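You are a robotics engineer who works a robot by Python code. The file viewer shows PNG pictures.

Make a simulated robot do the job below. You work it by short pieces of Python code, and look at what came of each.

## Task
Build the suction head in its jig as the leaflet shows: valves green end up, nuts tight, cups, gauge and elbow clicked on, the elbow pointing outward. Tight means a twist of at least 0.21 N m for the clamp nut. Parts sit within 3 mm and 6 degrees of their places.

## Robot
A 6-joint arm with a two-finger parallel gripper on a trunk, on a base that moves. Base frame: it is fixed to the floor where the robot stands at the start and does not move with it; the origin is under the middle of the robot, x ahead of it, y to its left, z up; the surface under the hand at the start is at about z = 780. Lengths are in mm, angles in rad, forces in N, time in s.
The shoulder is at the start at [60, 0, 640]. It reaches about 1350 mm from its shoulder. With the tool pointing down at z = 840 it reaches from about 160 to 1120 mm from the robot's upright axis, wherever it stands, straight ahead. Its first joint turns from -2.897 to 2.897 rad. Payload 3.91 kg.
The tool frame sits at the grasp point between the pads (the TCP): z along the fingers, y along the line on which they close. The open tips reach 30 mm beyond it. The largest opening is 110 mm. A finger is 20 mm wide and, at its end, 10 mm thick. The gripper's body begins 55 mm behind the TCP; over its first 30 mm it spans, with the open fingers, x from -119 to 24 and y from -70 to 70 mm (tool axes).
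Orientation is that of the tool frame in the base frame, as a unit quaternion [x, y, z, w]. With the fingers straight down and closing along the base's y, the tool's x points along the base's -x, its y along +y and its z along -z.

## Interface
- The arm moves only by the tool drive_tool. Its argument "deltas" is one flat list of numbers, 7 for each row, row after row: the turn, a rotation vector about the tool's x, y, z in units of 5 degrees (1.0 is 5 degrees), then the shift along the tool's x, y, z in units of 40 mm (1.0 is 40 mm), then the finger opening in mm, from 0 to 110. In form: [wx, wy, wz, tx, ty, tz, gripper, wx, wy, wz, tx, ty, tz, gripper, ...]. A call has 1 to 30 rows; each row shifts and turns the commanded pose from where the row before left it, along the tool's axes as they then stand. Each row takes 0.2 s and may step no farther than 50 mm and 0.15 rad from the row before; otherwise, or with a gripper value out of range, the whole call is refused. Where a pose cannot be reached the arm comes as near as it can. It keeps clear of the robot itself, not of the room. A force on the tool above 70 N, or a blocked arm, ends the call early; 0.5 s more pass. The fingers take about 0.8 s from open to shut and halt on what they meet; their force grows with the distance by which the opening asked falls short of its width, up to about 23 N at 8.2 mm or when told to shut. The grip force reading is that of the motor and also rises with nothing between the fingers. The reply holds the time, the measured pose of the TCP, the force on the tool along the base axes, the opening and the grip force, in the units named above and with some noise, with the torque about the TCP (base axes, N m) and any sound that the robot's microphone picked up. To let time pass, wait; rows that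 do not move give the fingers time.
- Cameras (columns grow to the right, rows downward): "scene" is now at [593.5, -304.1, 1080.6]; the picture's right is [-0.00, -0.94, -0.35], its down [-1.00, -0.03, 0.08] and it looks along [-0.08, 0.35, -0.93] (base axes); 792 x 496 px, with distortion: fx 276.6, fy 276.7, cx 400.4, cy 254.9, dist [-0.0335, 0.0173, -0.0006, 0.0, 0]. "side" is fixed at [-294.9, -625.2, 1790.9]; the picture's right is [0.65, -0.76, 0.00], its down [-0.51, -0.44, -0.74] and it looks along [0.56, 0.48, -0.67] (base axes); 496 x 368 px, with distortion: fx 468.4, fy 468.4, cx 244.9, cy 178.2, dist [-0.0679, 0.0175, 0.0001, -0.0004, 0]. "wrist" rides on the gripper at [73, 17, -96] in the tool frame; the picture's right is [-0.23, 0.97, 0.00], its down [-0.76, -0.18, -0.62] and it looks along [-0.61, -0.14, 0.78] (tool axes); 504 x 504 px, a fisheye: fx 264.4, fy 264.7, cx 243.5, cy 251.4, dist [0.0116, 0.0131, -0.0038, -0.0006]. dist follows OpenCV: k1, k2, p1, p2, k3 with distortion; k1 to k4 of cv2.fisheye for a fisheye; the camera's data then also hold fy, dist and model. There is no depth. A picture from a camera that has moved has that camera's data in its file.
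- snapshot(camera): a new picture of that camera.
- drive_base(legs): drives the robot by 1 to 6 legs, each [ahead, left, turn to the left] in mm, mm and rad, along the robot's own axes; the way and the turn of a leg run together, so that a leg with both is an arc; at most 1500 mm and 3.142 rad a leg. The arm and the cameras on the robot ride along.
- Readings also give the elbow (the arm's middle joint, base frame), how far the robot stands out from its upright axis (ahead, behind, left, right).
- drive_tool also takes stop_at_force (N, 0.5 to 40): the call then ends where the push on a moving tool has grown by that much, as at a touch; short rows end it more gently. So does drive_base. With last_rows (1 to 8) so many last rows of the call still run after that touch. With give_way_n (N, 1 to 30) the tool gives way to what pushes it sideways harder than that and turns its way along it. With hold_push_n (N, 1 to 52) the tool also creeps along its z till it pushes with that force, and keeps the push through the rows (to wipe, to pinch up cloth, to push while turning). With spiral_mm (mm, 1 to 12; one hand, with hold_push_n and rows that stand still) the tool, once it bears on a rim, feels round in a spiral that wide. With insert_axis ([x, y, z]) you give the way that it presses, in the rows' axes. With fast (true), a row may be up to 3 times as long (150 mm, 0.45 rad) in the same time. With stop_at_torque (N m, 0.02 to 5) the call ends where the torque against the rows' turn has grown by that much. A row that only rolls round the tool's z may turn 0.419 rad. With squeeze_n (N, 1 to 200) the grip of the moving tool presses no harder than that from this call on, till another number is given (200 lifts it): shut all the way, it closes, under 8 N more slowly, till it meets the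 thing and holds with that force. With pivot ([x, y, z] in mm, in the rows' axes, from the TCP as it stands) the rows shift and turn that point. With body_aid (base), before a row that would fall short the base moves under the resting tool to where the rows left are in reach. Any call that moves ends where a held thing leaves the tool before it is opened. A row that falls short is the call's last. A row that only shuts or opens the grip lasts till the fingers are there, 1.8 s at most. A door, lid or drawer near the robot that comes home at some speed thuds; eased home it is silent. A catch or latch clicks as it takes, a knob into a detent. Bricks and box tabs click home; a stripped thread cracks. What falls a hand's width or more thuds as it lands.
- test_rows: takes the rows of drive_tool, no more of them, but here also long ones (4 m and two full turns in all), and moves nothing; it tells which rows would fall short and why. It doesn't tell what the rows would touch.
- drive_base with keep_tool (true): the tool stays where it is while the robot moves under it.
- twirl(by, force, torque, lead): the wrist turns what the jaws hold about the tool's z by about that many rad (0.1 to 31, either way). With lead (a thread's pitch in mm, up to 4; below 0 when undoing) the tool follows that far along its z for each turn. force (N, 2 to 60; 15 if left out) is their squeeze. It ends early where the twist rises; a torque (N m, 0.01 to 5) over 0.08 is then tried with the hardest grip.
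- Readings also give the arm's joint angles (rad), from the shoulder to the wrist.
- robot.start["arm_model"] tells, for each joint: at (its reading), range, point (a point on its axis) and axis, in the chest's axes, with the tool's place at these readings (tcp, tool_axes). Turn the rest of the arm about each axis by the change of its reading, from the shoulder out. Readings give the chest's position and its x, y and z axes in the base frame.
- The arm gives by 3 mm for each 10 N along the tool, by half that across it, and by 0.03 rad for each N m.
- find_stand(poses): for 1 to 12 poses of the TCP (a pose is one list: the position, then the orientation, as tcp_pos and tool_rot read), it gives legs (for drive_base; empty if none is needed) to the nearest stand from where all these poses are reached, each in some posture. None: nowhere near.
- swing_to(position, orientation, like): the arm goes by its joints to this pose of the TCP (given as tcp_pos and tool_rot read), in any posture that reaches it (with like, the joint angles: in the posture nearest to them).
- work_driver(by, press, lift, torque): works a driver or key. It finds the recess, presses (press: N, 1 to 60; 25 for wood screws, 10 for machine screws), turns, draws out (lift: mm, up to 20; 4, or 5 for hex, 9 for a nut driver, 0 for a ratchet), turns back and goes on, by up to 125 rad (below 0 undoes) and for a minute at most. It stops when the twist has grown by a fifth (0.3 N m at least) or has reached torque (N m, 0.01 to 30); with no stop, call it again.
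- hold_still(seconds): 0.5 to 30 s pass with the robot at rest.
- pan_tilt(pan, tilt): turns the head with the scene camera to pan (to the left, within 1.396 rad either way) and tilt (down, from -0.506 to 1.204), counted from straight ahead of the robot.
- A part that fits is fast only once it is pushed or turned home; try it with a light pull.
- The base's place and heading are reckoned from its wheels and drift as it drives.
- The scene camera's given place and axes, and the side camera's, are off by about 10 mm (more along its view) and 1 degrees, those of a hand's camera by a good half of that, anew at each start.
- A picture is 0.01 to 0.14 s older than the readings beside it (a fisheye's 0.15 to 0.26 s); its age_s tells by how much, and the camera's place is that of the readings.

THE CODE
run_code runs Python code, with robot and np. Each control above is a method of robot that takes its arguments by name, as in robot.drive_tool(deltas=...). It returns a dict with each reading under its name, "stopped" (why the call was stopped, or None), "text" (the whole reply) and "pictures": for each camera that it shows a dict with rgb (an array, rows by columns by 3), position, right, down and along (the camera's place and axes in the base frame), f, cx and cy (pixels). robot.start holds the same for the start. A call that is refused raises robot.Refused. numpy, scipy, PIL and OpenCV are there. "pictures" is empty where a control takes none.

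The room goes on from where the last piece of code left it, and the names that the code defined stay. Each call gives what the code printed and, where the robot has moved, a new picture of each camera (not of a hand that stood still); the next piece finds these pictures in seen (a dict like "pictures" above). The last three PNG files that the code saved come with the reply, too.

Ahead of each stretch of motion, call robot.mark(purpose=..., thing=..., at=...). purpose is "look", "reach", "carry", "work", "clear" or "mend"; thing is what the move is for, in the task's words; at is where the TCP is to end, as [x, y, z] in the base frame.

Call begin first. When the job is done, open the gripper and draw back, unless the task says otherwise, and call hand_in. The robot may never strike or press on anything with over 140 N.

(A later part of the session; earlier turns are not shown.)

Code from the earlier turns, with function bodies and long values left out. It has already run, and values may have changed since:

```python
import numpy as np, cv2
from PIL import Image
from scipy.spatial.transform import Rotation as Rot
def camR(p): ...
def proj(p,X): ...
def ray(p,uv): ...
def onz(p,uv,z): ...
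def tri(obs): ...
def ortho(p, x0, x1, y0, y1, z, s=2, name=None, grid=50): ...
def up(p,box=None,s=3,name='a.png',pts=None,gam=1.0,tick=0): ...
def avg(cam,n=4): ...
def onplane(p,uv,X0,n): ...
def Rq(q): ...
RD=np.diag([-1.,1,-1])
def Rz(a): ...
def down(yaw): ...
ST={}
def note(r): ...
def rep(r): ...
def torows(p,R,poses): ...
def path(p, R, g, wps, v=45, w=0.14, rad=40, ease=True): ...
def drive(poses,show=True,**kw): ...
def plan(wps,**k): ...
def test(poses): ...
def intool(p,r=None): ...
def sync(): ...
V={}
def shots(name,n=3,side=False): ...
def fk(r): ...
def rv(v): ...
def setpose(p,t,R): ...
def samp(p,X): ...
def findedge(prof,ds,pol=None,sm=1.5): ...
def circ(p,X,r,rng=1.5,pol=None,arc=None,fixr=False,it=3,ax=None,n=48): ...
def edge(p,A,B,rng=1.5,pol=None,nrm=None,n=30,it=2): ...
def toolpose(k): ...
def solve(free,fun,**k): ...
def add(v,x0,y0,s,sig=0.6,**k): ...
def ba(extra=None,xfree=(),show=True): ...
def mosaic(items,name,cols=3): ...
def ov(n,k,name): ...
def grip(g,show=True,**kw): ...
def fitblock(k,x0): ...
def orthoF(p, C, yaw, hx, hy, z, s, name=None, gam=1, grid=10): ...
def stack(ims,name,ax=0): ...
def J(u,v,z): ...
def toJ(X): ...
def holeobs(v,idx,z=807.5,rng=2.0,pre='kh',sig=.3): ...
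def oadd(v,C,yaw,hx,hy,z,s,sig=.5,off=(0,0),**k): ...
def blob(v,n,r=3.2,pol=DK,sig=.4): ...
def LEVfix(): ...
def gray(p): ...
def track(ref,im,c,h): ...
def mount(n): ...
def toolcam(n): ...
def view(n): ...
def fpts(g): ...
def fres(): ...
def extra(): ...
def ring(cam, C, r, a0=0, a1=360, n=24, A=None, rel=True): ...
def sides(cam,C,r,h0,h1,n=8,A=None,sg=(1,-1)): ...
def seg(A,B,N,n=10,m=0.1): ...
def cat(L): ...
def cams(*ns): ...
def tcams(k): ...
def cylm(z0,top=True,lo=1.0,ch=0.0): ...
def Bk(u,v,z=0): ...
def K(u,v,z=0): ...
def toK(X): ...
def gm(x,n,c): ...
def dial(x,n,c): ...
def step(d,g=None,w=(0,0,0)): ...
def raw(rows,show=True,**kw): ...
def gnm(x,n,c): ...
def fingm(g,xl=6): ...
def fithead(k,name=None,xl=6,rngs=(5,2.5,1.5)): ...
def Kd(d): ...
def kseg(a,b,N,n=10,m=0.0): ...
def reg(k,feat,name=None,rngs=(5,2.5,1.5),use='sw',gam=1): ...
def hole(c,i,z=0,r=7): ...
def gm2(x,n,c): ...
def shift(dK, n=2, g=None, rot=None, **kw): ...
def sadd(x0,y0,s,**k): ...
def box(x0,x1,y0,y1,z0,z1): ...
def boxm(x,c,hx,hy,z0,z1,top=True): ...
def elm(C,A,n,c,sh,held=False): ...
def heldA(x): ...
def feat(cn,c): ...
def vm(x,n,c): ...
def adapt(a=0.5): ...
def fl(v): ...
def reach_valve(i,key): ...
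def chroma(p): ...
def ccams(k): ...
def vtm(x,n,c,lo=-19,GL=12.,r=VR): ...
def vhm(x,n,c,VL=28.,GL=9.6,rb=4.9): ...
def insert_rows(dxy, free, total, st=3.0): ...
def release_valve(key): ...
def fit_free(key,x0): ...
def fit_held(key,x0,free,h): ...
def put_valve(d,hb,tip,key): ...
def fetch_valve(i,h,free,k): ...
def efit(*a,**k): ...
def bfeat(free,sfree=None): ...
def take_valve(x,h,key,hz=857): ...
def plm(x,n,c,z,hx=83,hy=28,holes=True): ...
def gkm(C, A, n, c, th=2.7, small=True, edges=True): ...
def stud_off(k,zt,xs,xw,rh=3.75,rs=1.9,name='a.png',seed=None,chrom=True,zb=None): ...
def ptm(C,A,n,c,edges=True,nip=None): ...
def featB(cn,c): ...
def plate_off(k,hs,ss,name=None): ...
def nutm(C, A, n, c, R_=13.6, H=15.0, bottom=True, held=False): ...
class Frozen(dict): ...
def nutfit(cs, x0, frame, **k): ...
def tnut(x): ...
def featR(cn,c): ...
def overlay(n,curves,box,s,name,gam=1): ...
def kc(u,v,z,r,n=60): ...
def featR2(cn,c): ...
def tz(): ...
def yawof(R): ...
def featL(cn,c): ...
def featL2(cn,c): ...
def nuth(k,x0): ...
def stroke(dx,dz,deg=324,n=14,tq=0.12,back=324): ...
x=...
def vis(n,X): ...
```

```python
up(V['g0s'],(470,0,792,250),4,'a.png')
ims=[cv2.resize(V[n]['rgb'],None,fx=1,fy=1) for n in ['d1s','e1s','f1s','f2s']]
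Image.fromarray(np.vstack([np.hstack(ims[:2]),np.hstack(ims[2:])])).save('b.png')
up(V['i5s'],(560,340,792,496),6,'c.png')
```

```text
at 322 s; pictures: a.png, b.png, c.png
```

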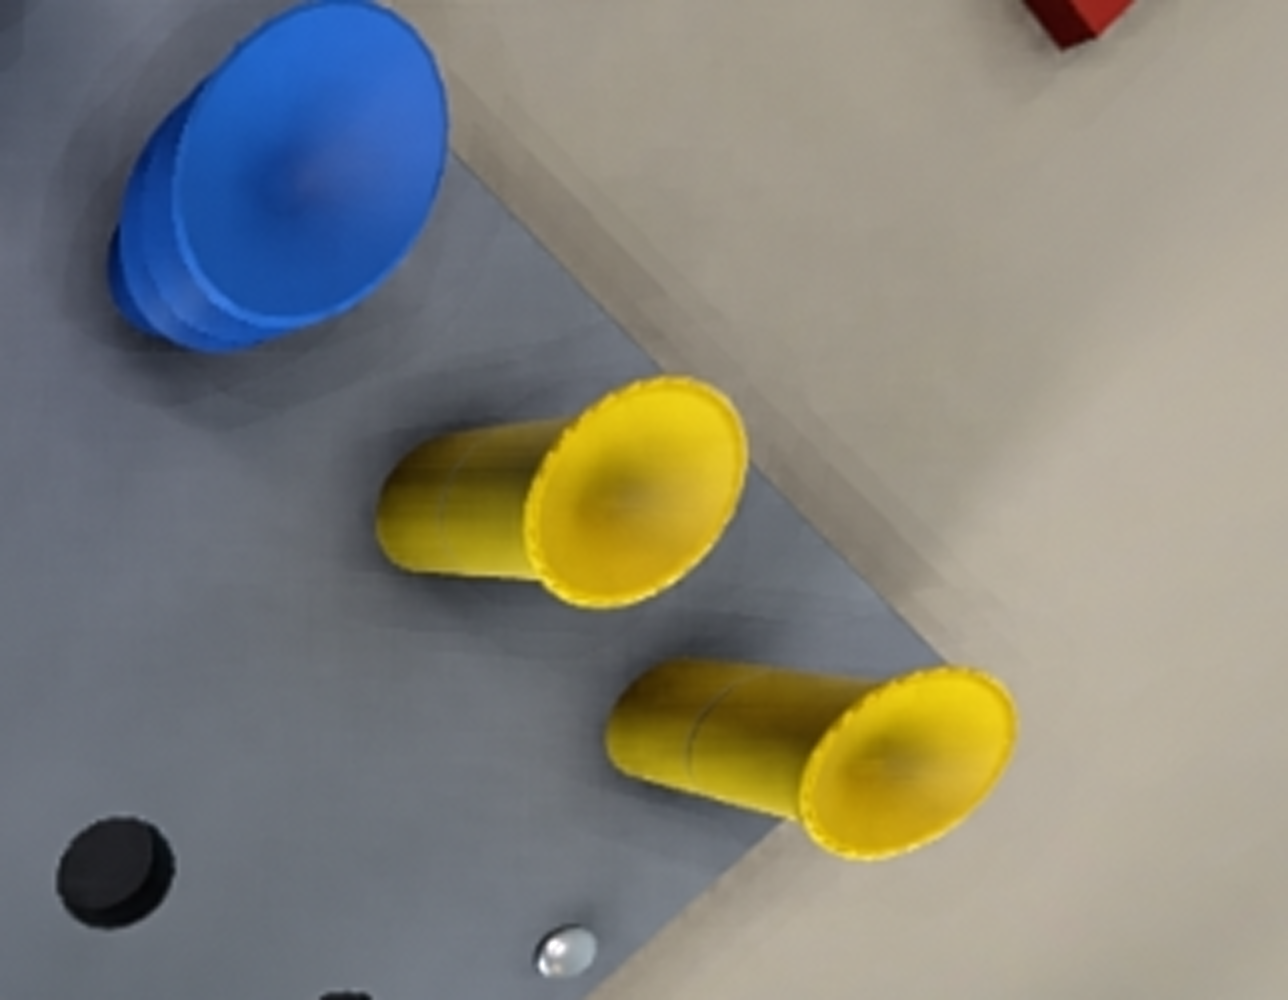

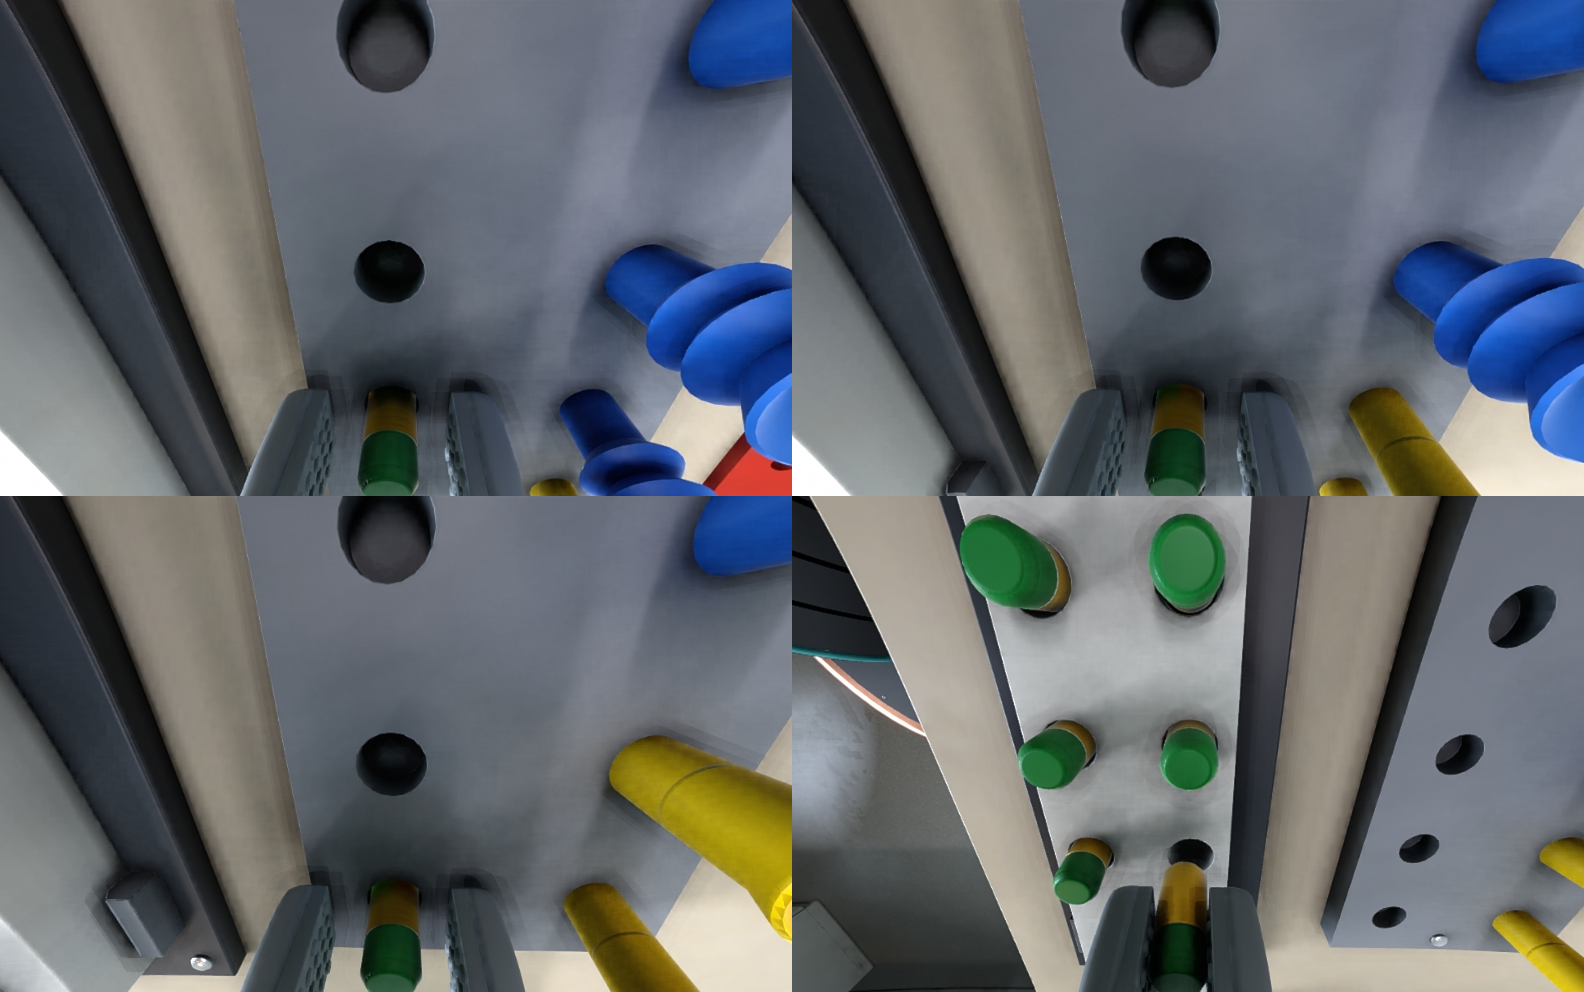

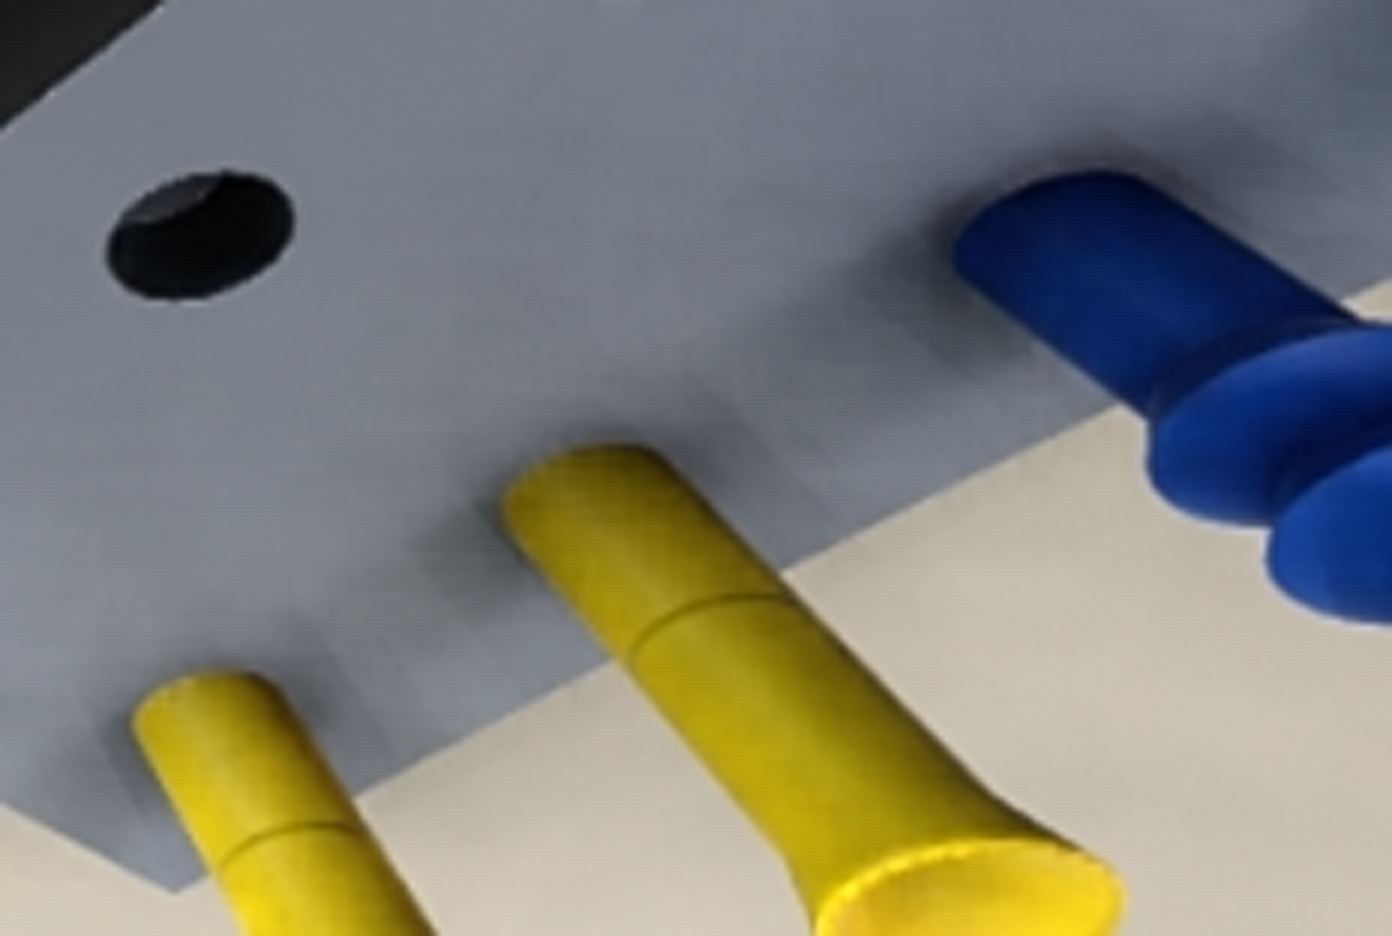

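```python
def ycup(C,r0,r1,H,c,A=None,base=True,tube=(1.5,25),rim=(0,360)):
    A=np.eye(3) if A is None else A
    L=[sides(c,C,r0,tube[0],tube[1],8,A=A)]
    if rim: L.append(ring(c,C+A@[0,0,H],r1,rim[0],rim[1],20,A=A))
    if base: L.append(ring(c,C,r0,-70,70,10,A=A))
    return L
for nm,v,ns in [('Y1',-50,['g0s','i4s','e1s','f1s']),('Y2',-90,['g0s','i4s','f1s'])]:
    cs={n:chroma(view(n)) for n in ns}
    X=K(157,v,0)
    def m(x,n,c):
        C=np.array([x[0],x[1],790.9+x[5]])
        if n=='g0s': return ycup(C,x[2],x[3],x[4],c,tube=(1.5,12),rim=(95,265))
        if n=='i4s' and nm=='Y1': return ycup(C,x[2],x[3],x[4],c,rim=(95,265))
        return ycup(C,x[2],x[3],x[4],c,rim=None,tube=(1.5,14))
    x=efit(cs,m,[X[0],X[1],6,8.5,36,0],rngs=(14,8,4,2),name='a.png' if nm=='Y1' else 'b.png',prior=[10,10,3,3,10,1])
    print(nm,x,toK([x[0],x[1],790.9]))
```

```text
fit [488.49 -63.27   7.13   9.09  29.22   0.08] {'g0s': 0.51, 'i4s': 0.35, 'e1s': 1.26, 'f1s': 0.29}
Y1 [488.49 -63.27   7.13   9.09  29.22   0.08] [157.02 -49.14 -16.65]
fit [ 496.62 -103.93    6.95    8.55   29.54   -1.03] {'g0s': 0.35, 'i4s': 0.38, 'f1s': 0.23}
Y2 [ 496.62 -103.93    6.95    8.55   29.54   -1.03] [157.96 -90.6  -16.65]
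at 322 s; pictures: a.png, b.png
```

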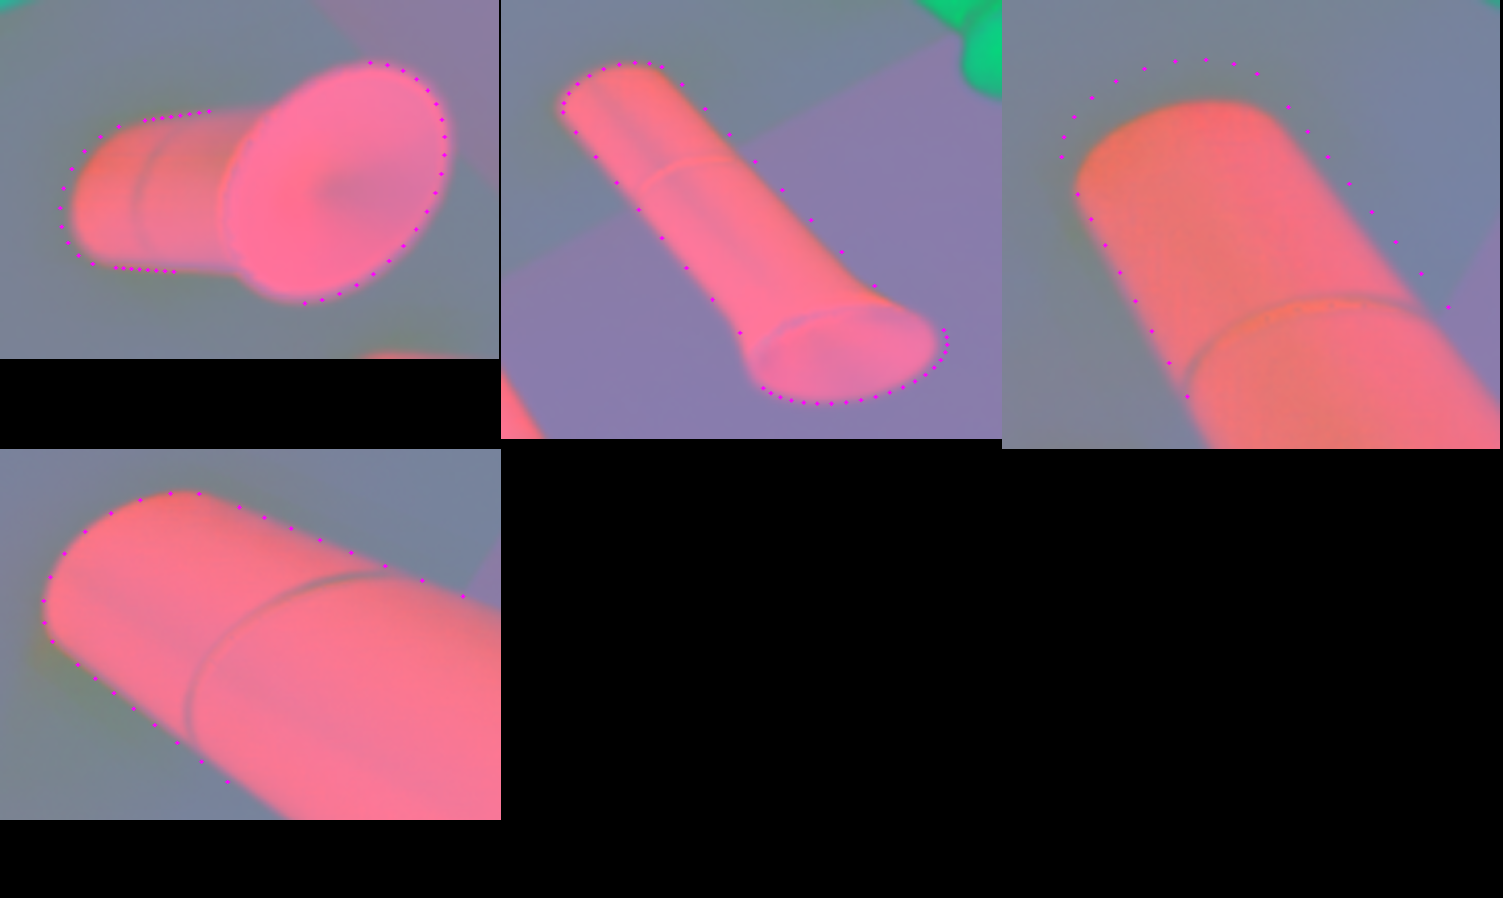

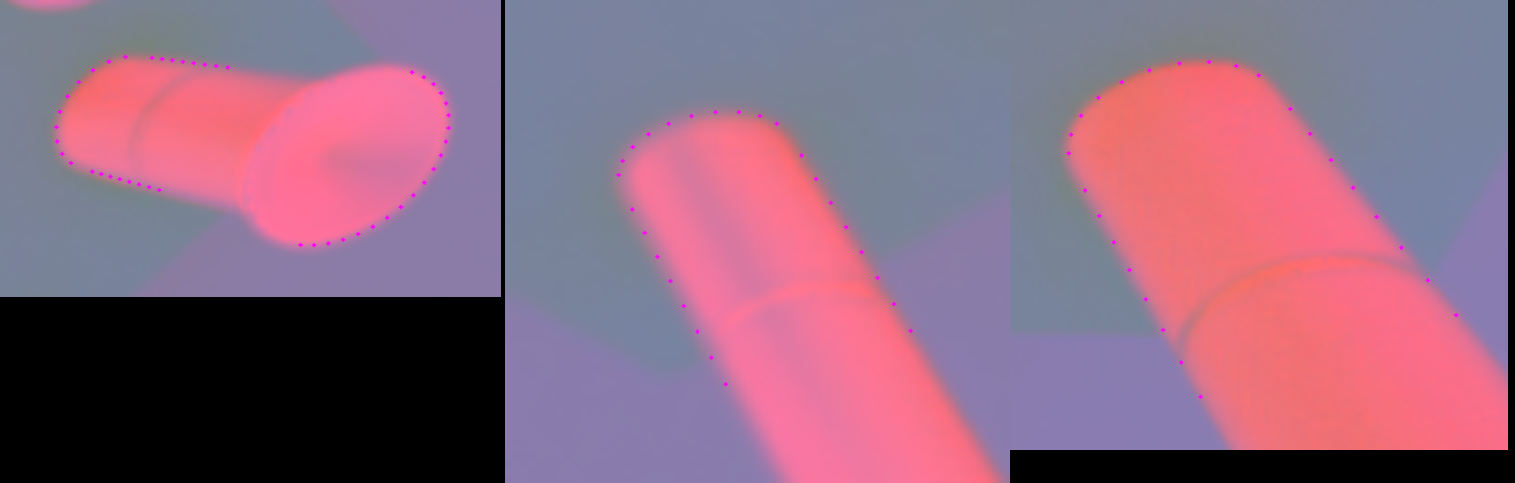

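```python
def bc(v,prof,u=157.6,z0=790.2):
    C=K(u,v,0); C[2]=z0
    return [(np.array([C+[r*np.cos(a),r*np.sin(a),h] for a in np.linspace(0,2*np.pi,70,endpoint=False)]),col) for r,h,col in prof]
prof=[(7,0,(255,0,0)),(11,15,(255,255,0)),(11,22,(0,255,0)),(12,30,(255,0,255))]
a=overlay('e1s',bc(-10,prof),(580,220,792,496),3,None)
b=overlay('i4s',bc(-10,prof),(686,340,792,478),6,None)
c=overlay('h3s',bc(30,prof)+bc(70,prof),(0,358,150,496),6,None)
Image.fromarray(np.hstack([a,b])).save('a.png'); Image.fromarray(c).save('b.png')
a=overlay('j2w',bc(110,prof)+bc(70,prof),(20,100,210,270),4,None)
b=overlay('g0s',bc(-10,prof),(480,0,650,170),4,None)
Image.fromarray(np.hstack([a,b])).save('c.png')
```

```text
at 322 s; pictures: a.png, b.png, c.png
```

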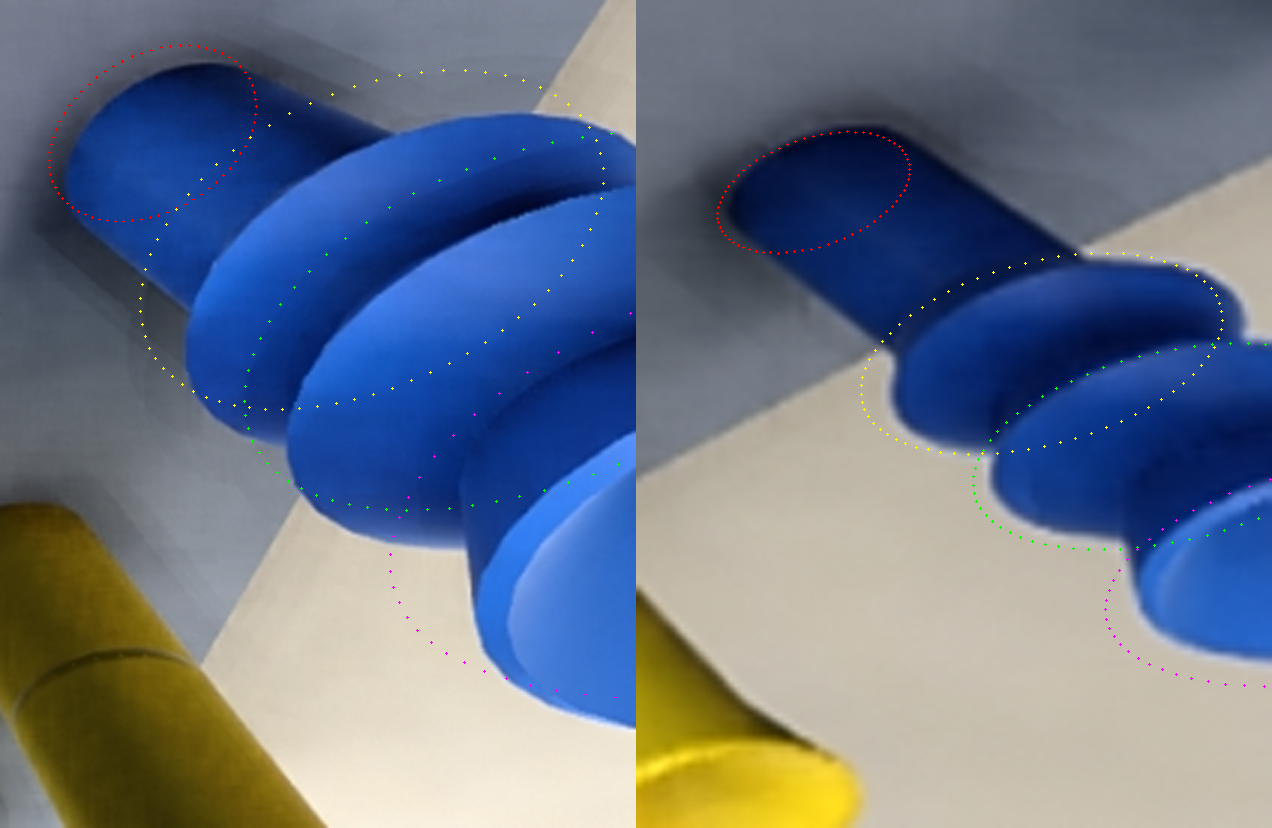

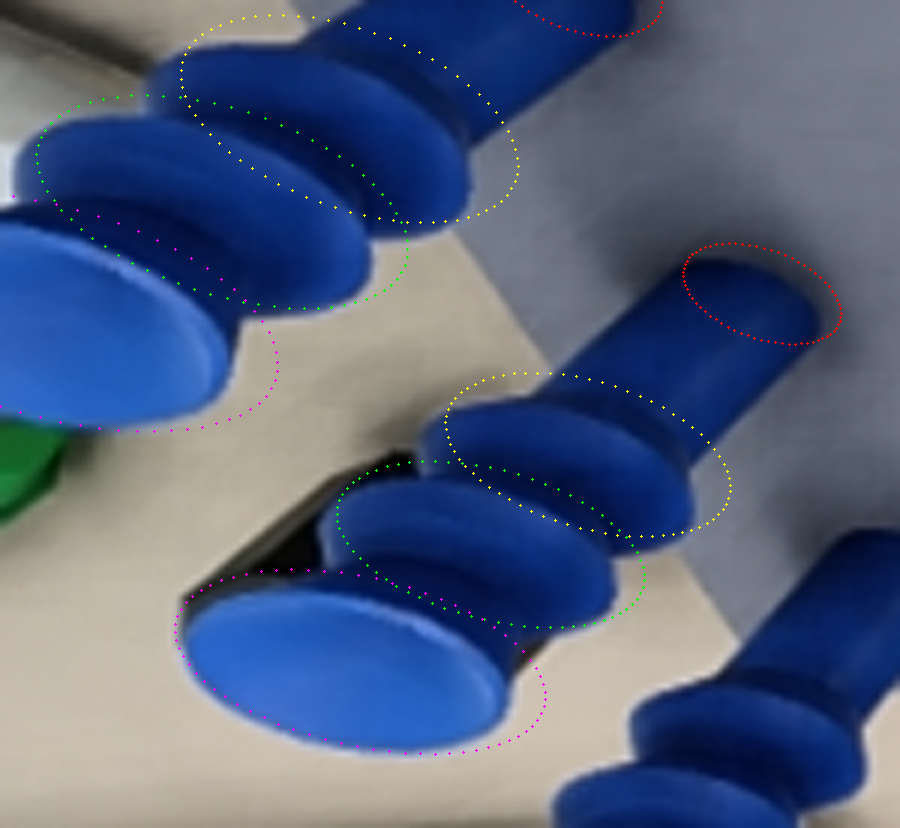

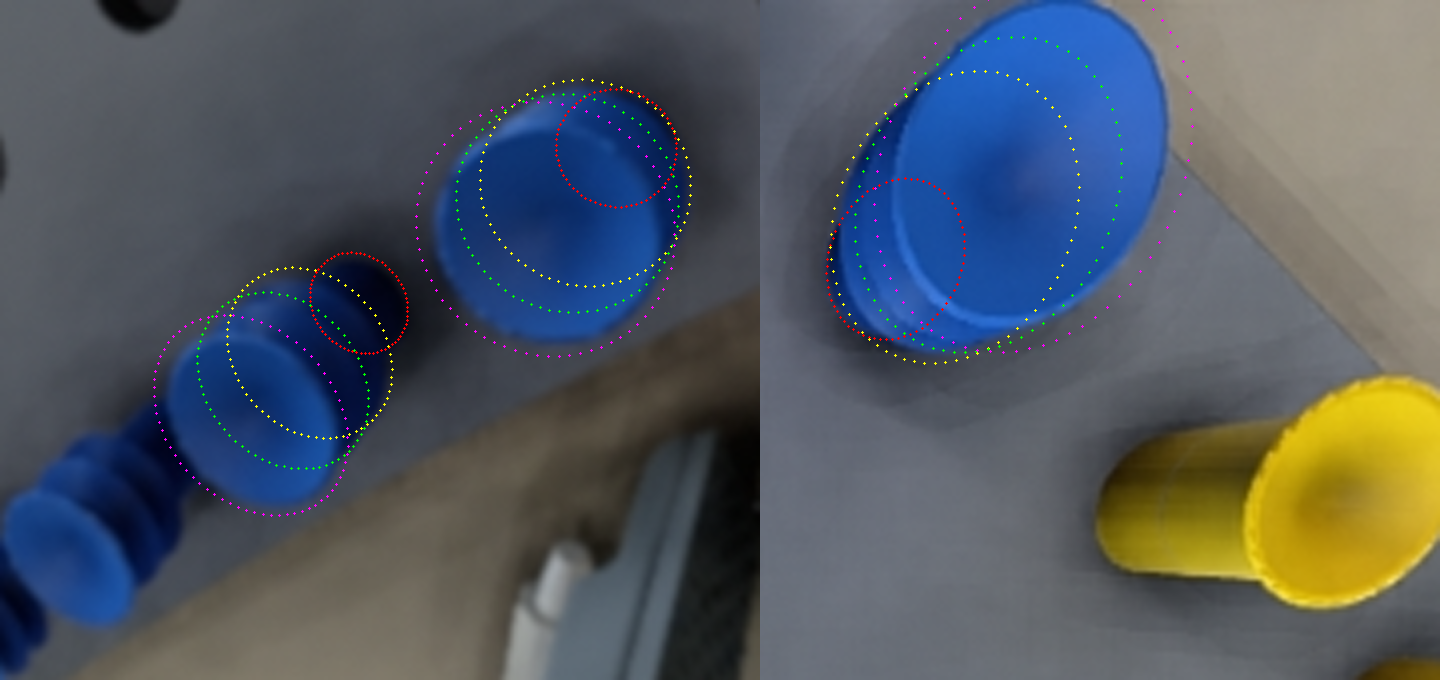

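```python
def orthoX(n,x,y0,y1,z0,z1,s=10):
    c=toolcam(n); ys=np.arange(y0,y1,1/s); zs=np.arange(z0,z1,1/s)
    Z,Y=np.meshgrid(zs,ys,indexing='ij'); X=np.stack([0*Y+x,Y,Z],-1)
    uv=proj(c,X).astype(np.float32); im=cv2.remap(c['rgb'],uv[...,0],uv[...,1],cv2.INTER_CUBIC)
    im=(255*(im/255.)**.7).astype(np.uint8); ov=im.copy()
    for y in range(int(np.ceil(y0/5)*5),int(y1),5): cv2.line(ov,(int((y-y0)*s),0),(int((y-y0)*s),im.shape[0]),(255,0,255) if y%10==0 else (0,255,255),1)
    for z in range(int(np.ceil(z0/5)*5),int(z1),5): cv2.line(ov,(0,int((z-z0)*s)),(im.shape[1],int((z-z0)*s)),(255,0,255) if z%10==0 else (0,255,255),1)
    return cv2.addWeighted(im,.7,ov,.3,0)
Image.fromarray(orthoX('j1s',-10,-50,50,-10,40,14)).save('a.png')
Image.fromarray(orthoX('j1w',10,-50,50,-30,40,12)).save('b.png')
print(V['j1s']['gap'])
```

```text
37.7
at 322 s; pictures: a.png, b.png
```

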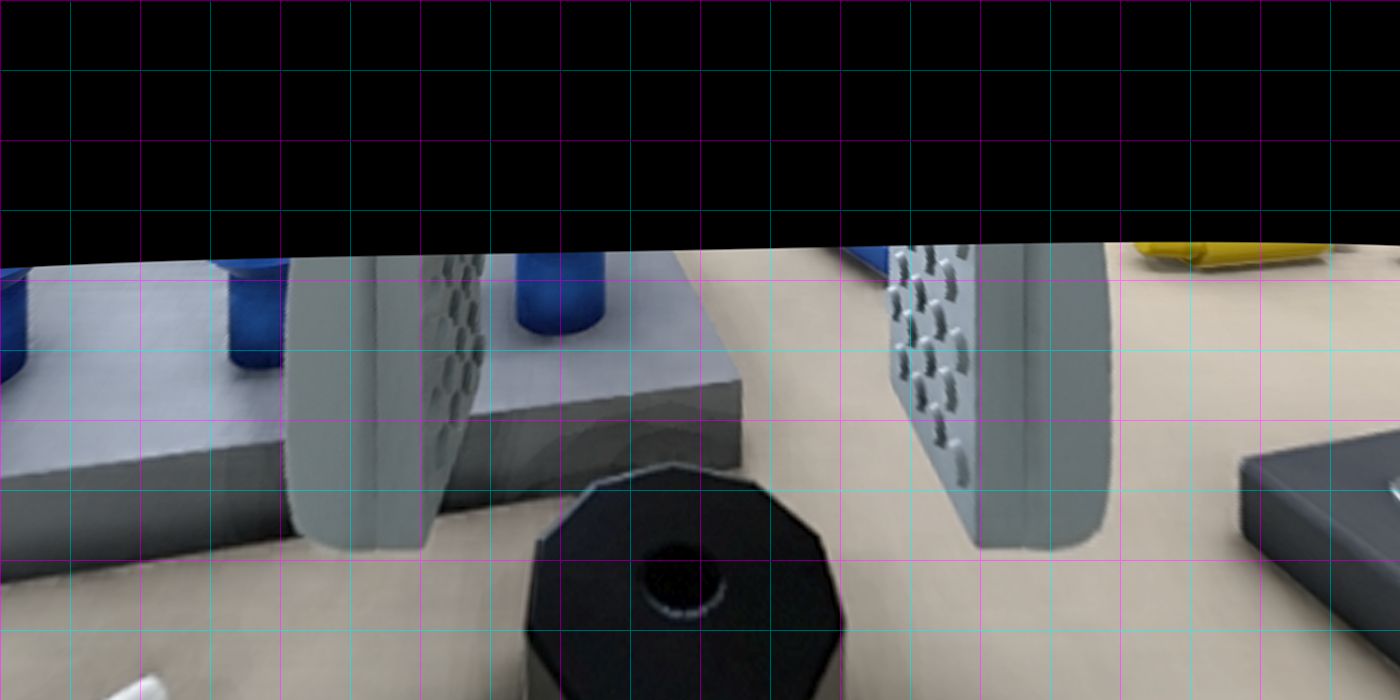

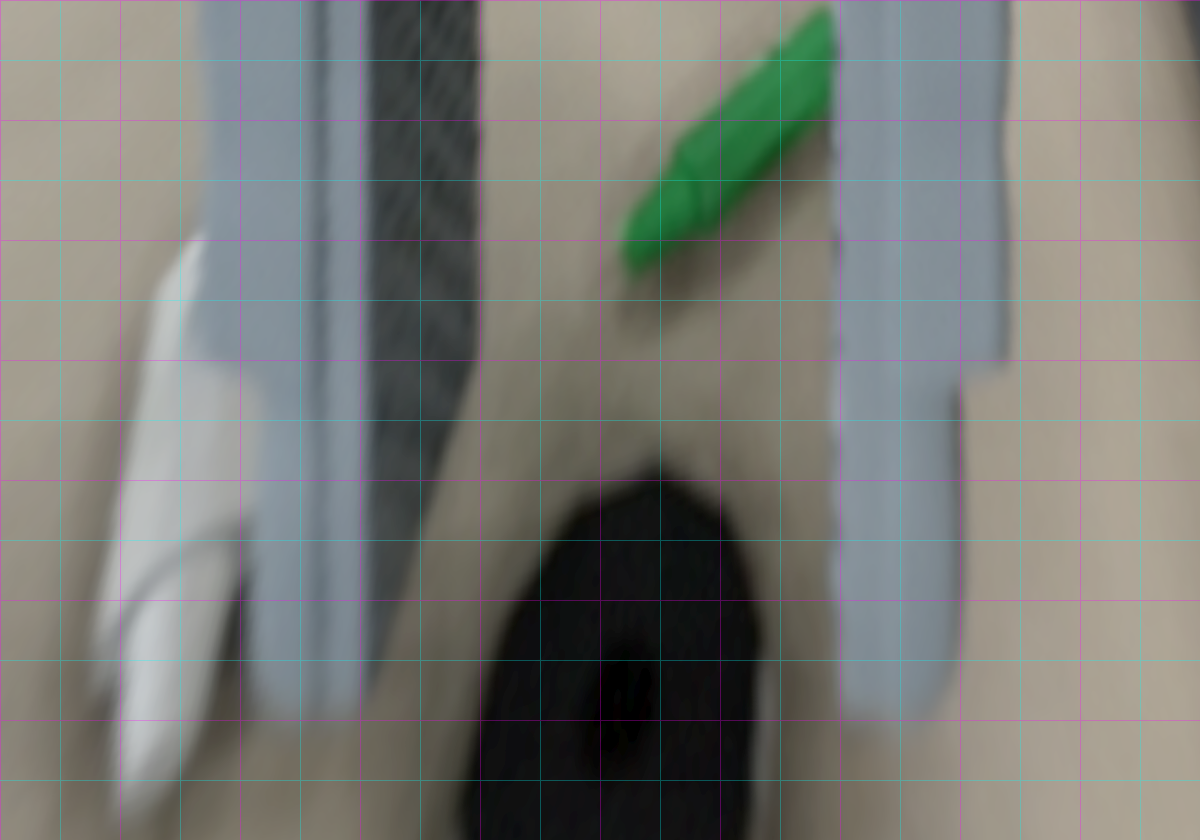

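```python
sync()
robot.mark(purpose='clear',thing='second clamp nut',at=[314,26.8,880])
grip(33)
sync()
Y2=K(158,-90.5,0); 
robot.mark(purpose='reach',thing='yellow cup',at=[Y2[0],Y2[1],828])
p=ST['p']
P=plan([([p[0],p[1],895],down(-23),33),([Y2[0],Y2[1],888],down(-26),28),([Y2[0],Y2[1],854],down(-26),28)],rad=25)
print(len(P)); drive(P)
shots('k1',3); fithead('k1')
Image.fromarray(V['k1s']['rgb']).resize((1584,992),Image.LANCZOS).save('a.png')
```

```text
t 322.5 p [314.4, 26.7, 862.4] yaw -22.73 tz [    2.     2. -1000.] F [-0.5, -0.5, -0.3] T [0.0, 0.01, -0.02] gap 32.8 0.1 stop None
    mean force : [-0.31, 0.11, -0.55]
    joints allow a turn about the tool's z of : [2.443, -3.491]
9
t 324.8 p [497.7, -104.5, 854.9] yaw -25.77 tz [   -4.     1. -1000.] F [-0.2, 0.2, -0.4] T [-0.01, 0.0, 0.02] gap 27.8 0.1 stop None
    joints allow a turn about the tool's z of : [2.793, -3.142]
at 325 s; pictures: scene, wrist, side, a.png
```

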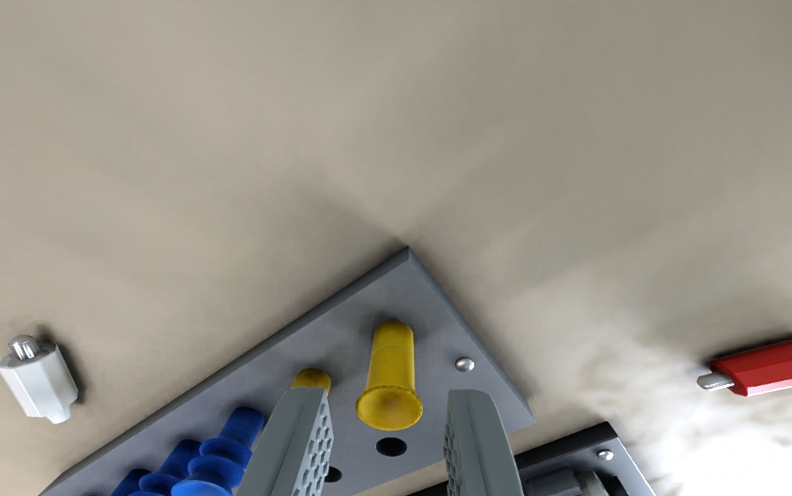

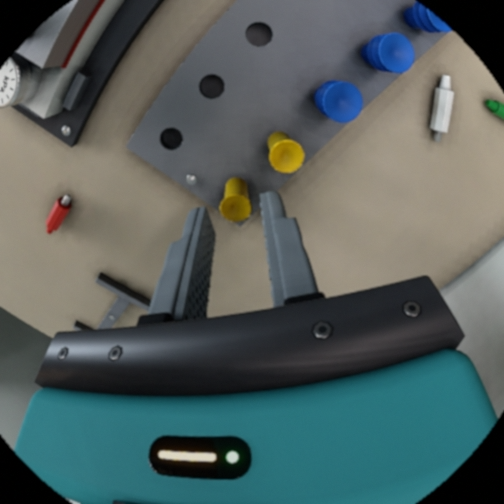

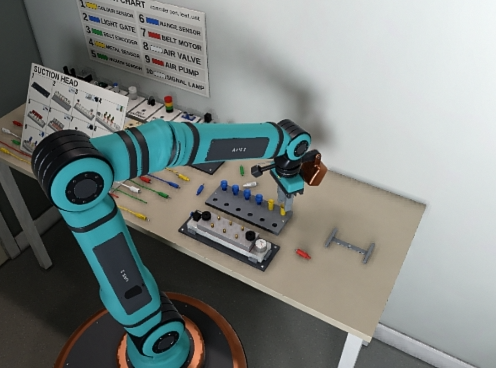

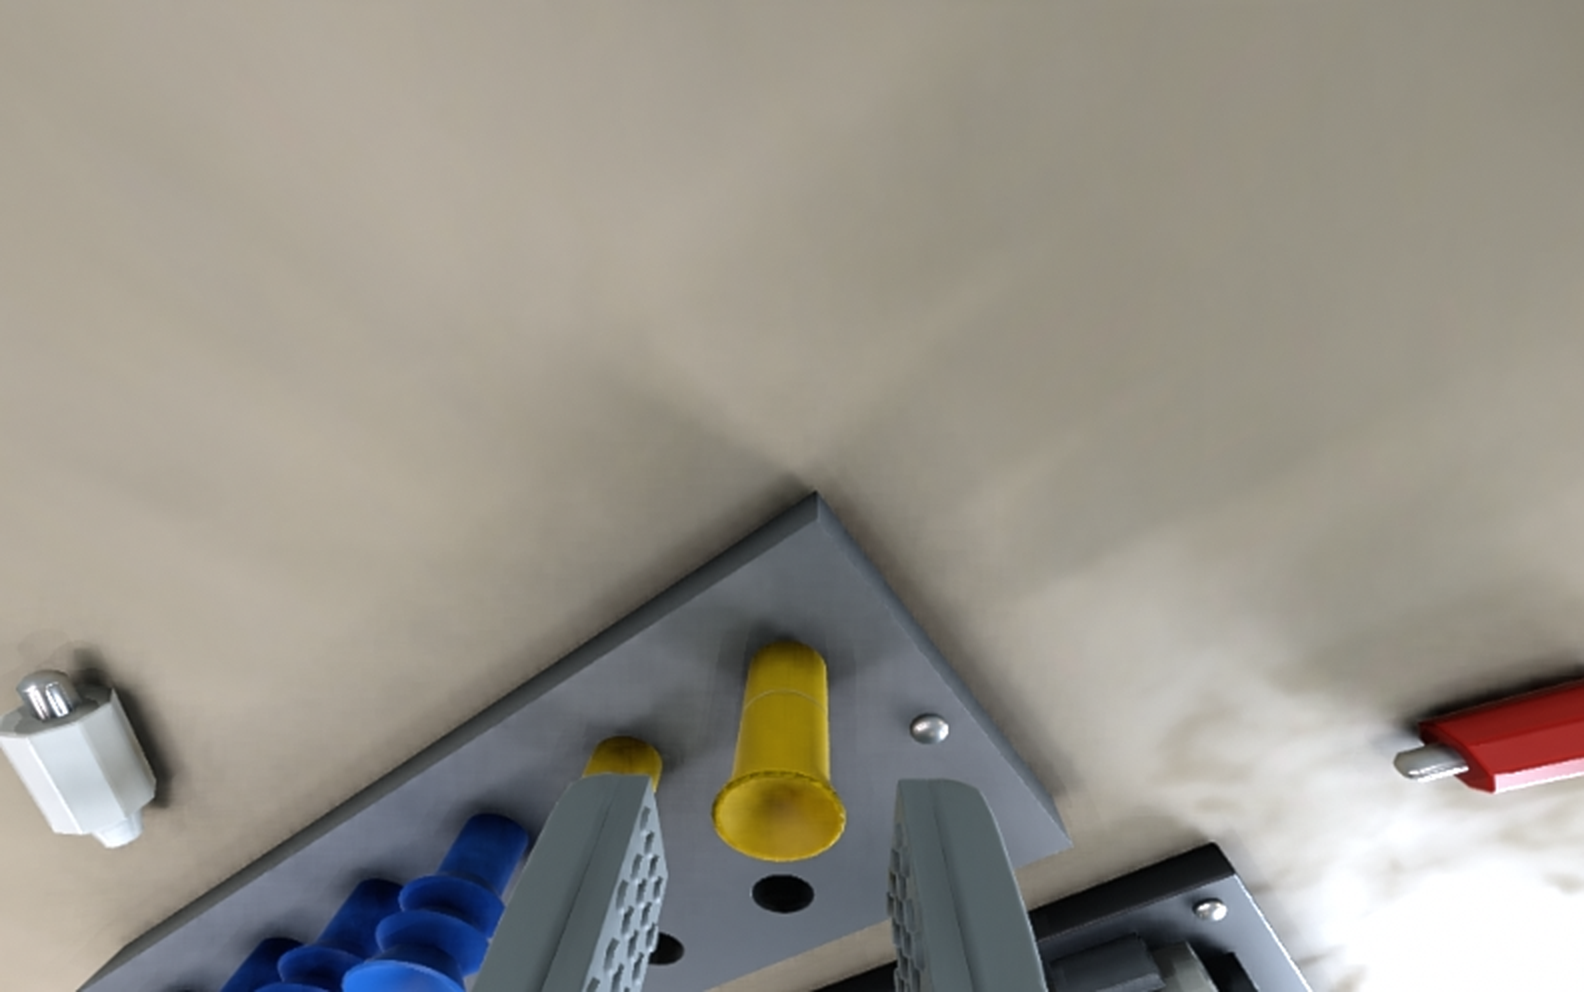

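```python
def cupframe(x): return x[:3], rv([x[3],x[4],0])@RD
def ymodel(x,n,c,r0=6.75,r1=8.5,H=30,held=False):
    C,A=cupframe(x)
    L=[ring(c,C,r0,-65,65,10,A=A)] if not (held and n[-1]=='w') else []
    L.append(sides(c,C,r0,1.5 if n[-1]=='s' else 2,20 if n[-1]=='s' else 9,8,A=A))
    L.append(ring(c,C+A@[0,0,H],r1,100,260,14,A=A))
    return L
x0=np.array([0.5,0,64.5,0,0])
x=efit(ccams('k1'),lambda x,n,c:ymodel(x[:5],n,c,x[5],x[6],x[7]),list(x0)+[6.75,8.5,30],rngs=(8,4,2,1.5),prior=[5,5,5,.01,.01,1,1,2],name='a.png')
print(x, ST['p']+ST['R']@x[:3])
```

```text
fit [ 1.99 -0.38 61.6   0.02 -0.03  7.1   8.29 28.91] {'k1s': 0.27, 'k1w': 0.56}
[ 1.99 -0.38 61.6   0.02 -0.03  7.1   8.29 28.91] [ 495.51 -103.92  793.31]
at 325 s; pictures: a.png
```

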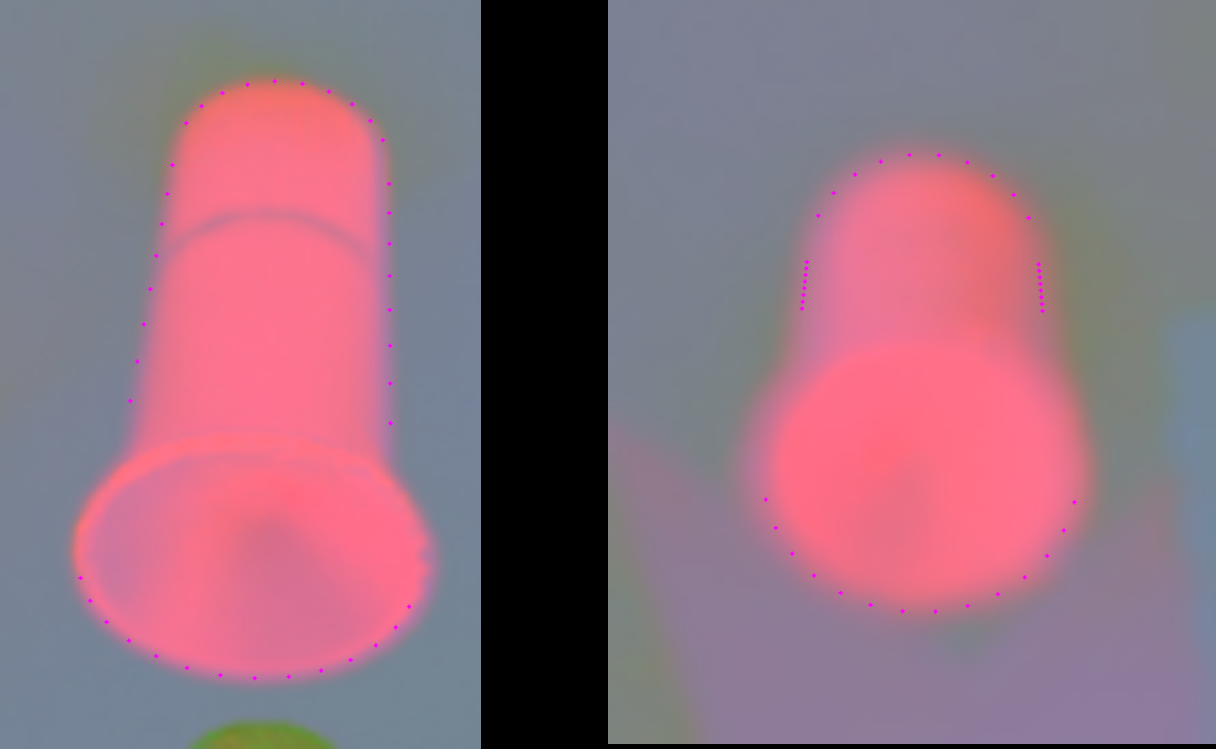

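```python
w=np.degrees(Rot.from_matrix(ST['R'].T@down(yawof(ST['R']))).as_rotvec())*0.6
d=np.array([1.6,-0.3,25.5])
r=raw([step(d*[.6,.6,.35],26,w*.6),step(d*[.4,.4,.4],25,w*.4),step(d*[0,0,.25],24)])
shots('k2',3); fithead('k2')
def ymodel2(x,n,c,r0=7.0,r1=8.4,H=29.5):
    C,A=cupframe(x)
    if n[-1]=='s': return [ring(c,C,r0,-65,65,10,A=A),sides(c,C,r0,1.5,18,8,A=A)]
    return [ring(c,C,r0,-60,60,10,A=A),ring(c,C+A@[0,0,H],r1,120,240,12,A=A)]
x=efit(ccams('k2'),ymodel2,[0.3,0,36.5,0,0],rngs=(8,4,2,1.5),prior=[5,5,5,.003,.003],name='a.png')
print(x, ST['p']+ST['R']@x[:3])
```

```text
t 325.9 p [495.9, -103.7, 828.3] yaw -25.88 tz [    2.    -2. -1000.] F [-0.4, 0.5, 0.1] T [-0.01, -0.03, -0.01] gap 23.9 0.1 stop None
    joints allow a turn about the tool's z of : [2.793, -3.142]
fit [ 2.01 -0.27 37.83  0.   -0.  ] {'k2s': 0.34, 'k2w': 0.58}
[ 2.01 -0.27 37.83  0.   -0.  ] [ 494.03 -103.16  790.47]
at 326 s; pictures: scene, wrist, side, a.png
```

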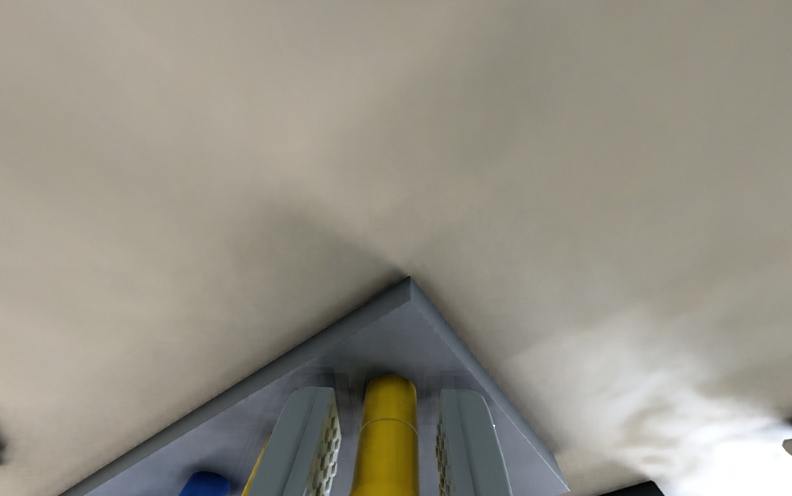

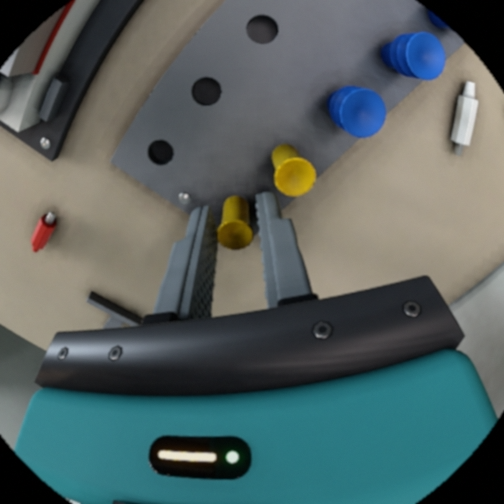

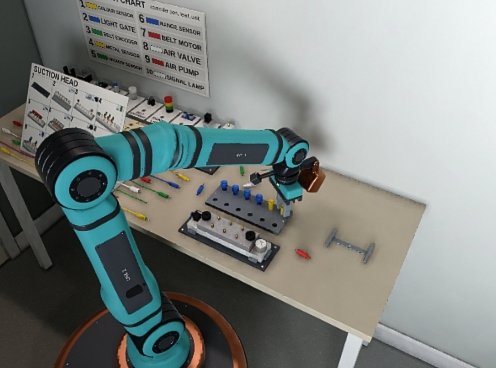

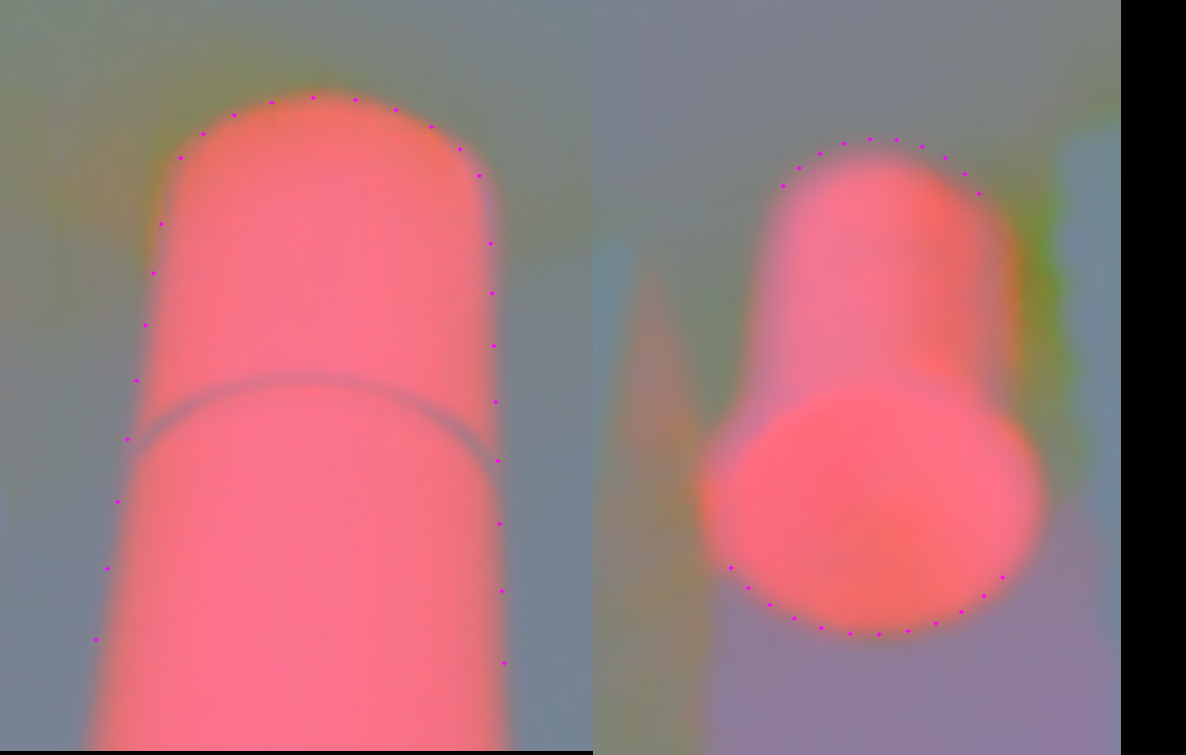

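```python
r=raw([step((1.2,-0.2,0.8),22),step((0,0,0),0)])
shots('k3',3); 
robot.mark(purpose='carry',thing='yellow cup',at=list(np.round(K(-16,0,0)[:2],1))+[867])
r=shift([0,0,16],4)
shots('k4',3); fithead('k4',xl=6)
a=up(V['k3s'],(290,330,490,496),4,None); b=up(V['k4s'],(290,330,490,496),4,None)
Image.fromarray(np.hstack([cv2.resize(V[n]['rgb'][330:496,290:490],None,fx=4,fy=4,interpolation=cv2.INTER_CUBIC) for n in ('k3s','k4s')])).save('a.png')
```

```text
t 326.5 p [494.7, -102.0, 828.6] yaw -25.88 tz [    2.    -2. -1000.] F [0.5, -0.6, 0.4] T [-0.01, 0.01, 0.0] gap 16.3 22.9 stop None
    joints allow a turn about the tool's z of : [2.793, -3.142]
t 327.9 p [493.8, -103.2, 843.6] yaw -25.88 tz [    2.    -2. -1000.] F [-0.2, -1.3, 0.4] T [0.0, -0.01, -0.02] gap 16.3 22.5 stop None
    joints allow a turn about the tool's z of : [2.793, -3.142]
at 328 s; pictures: scene, wrist, side, a.png
```

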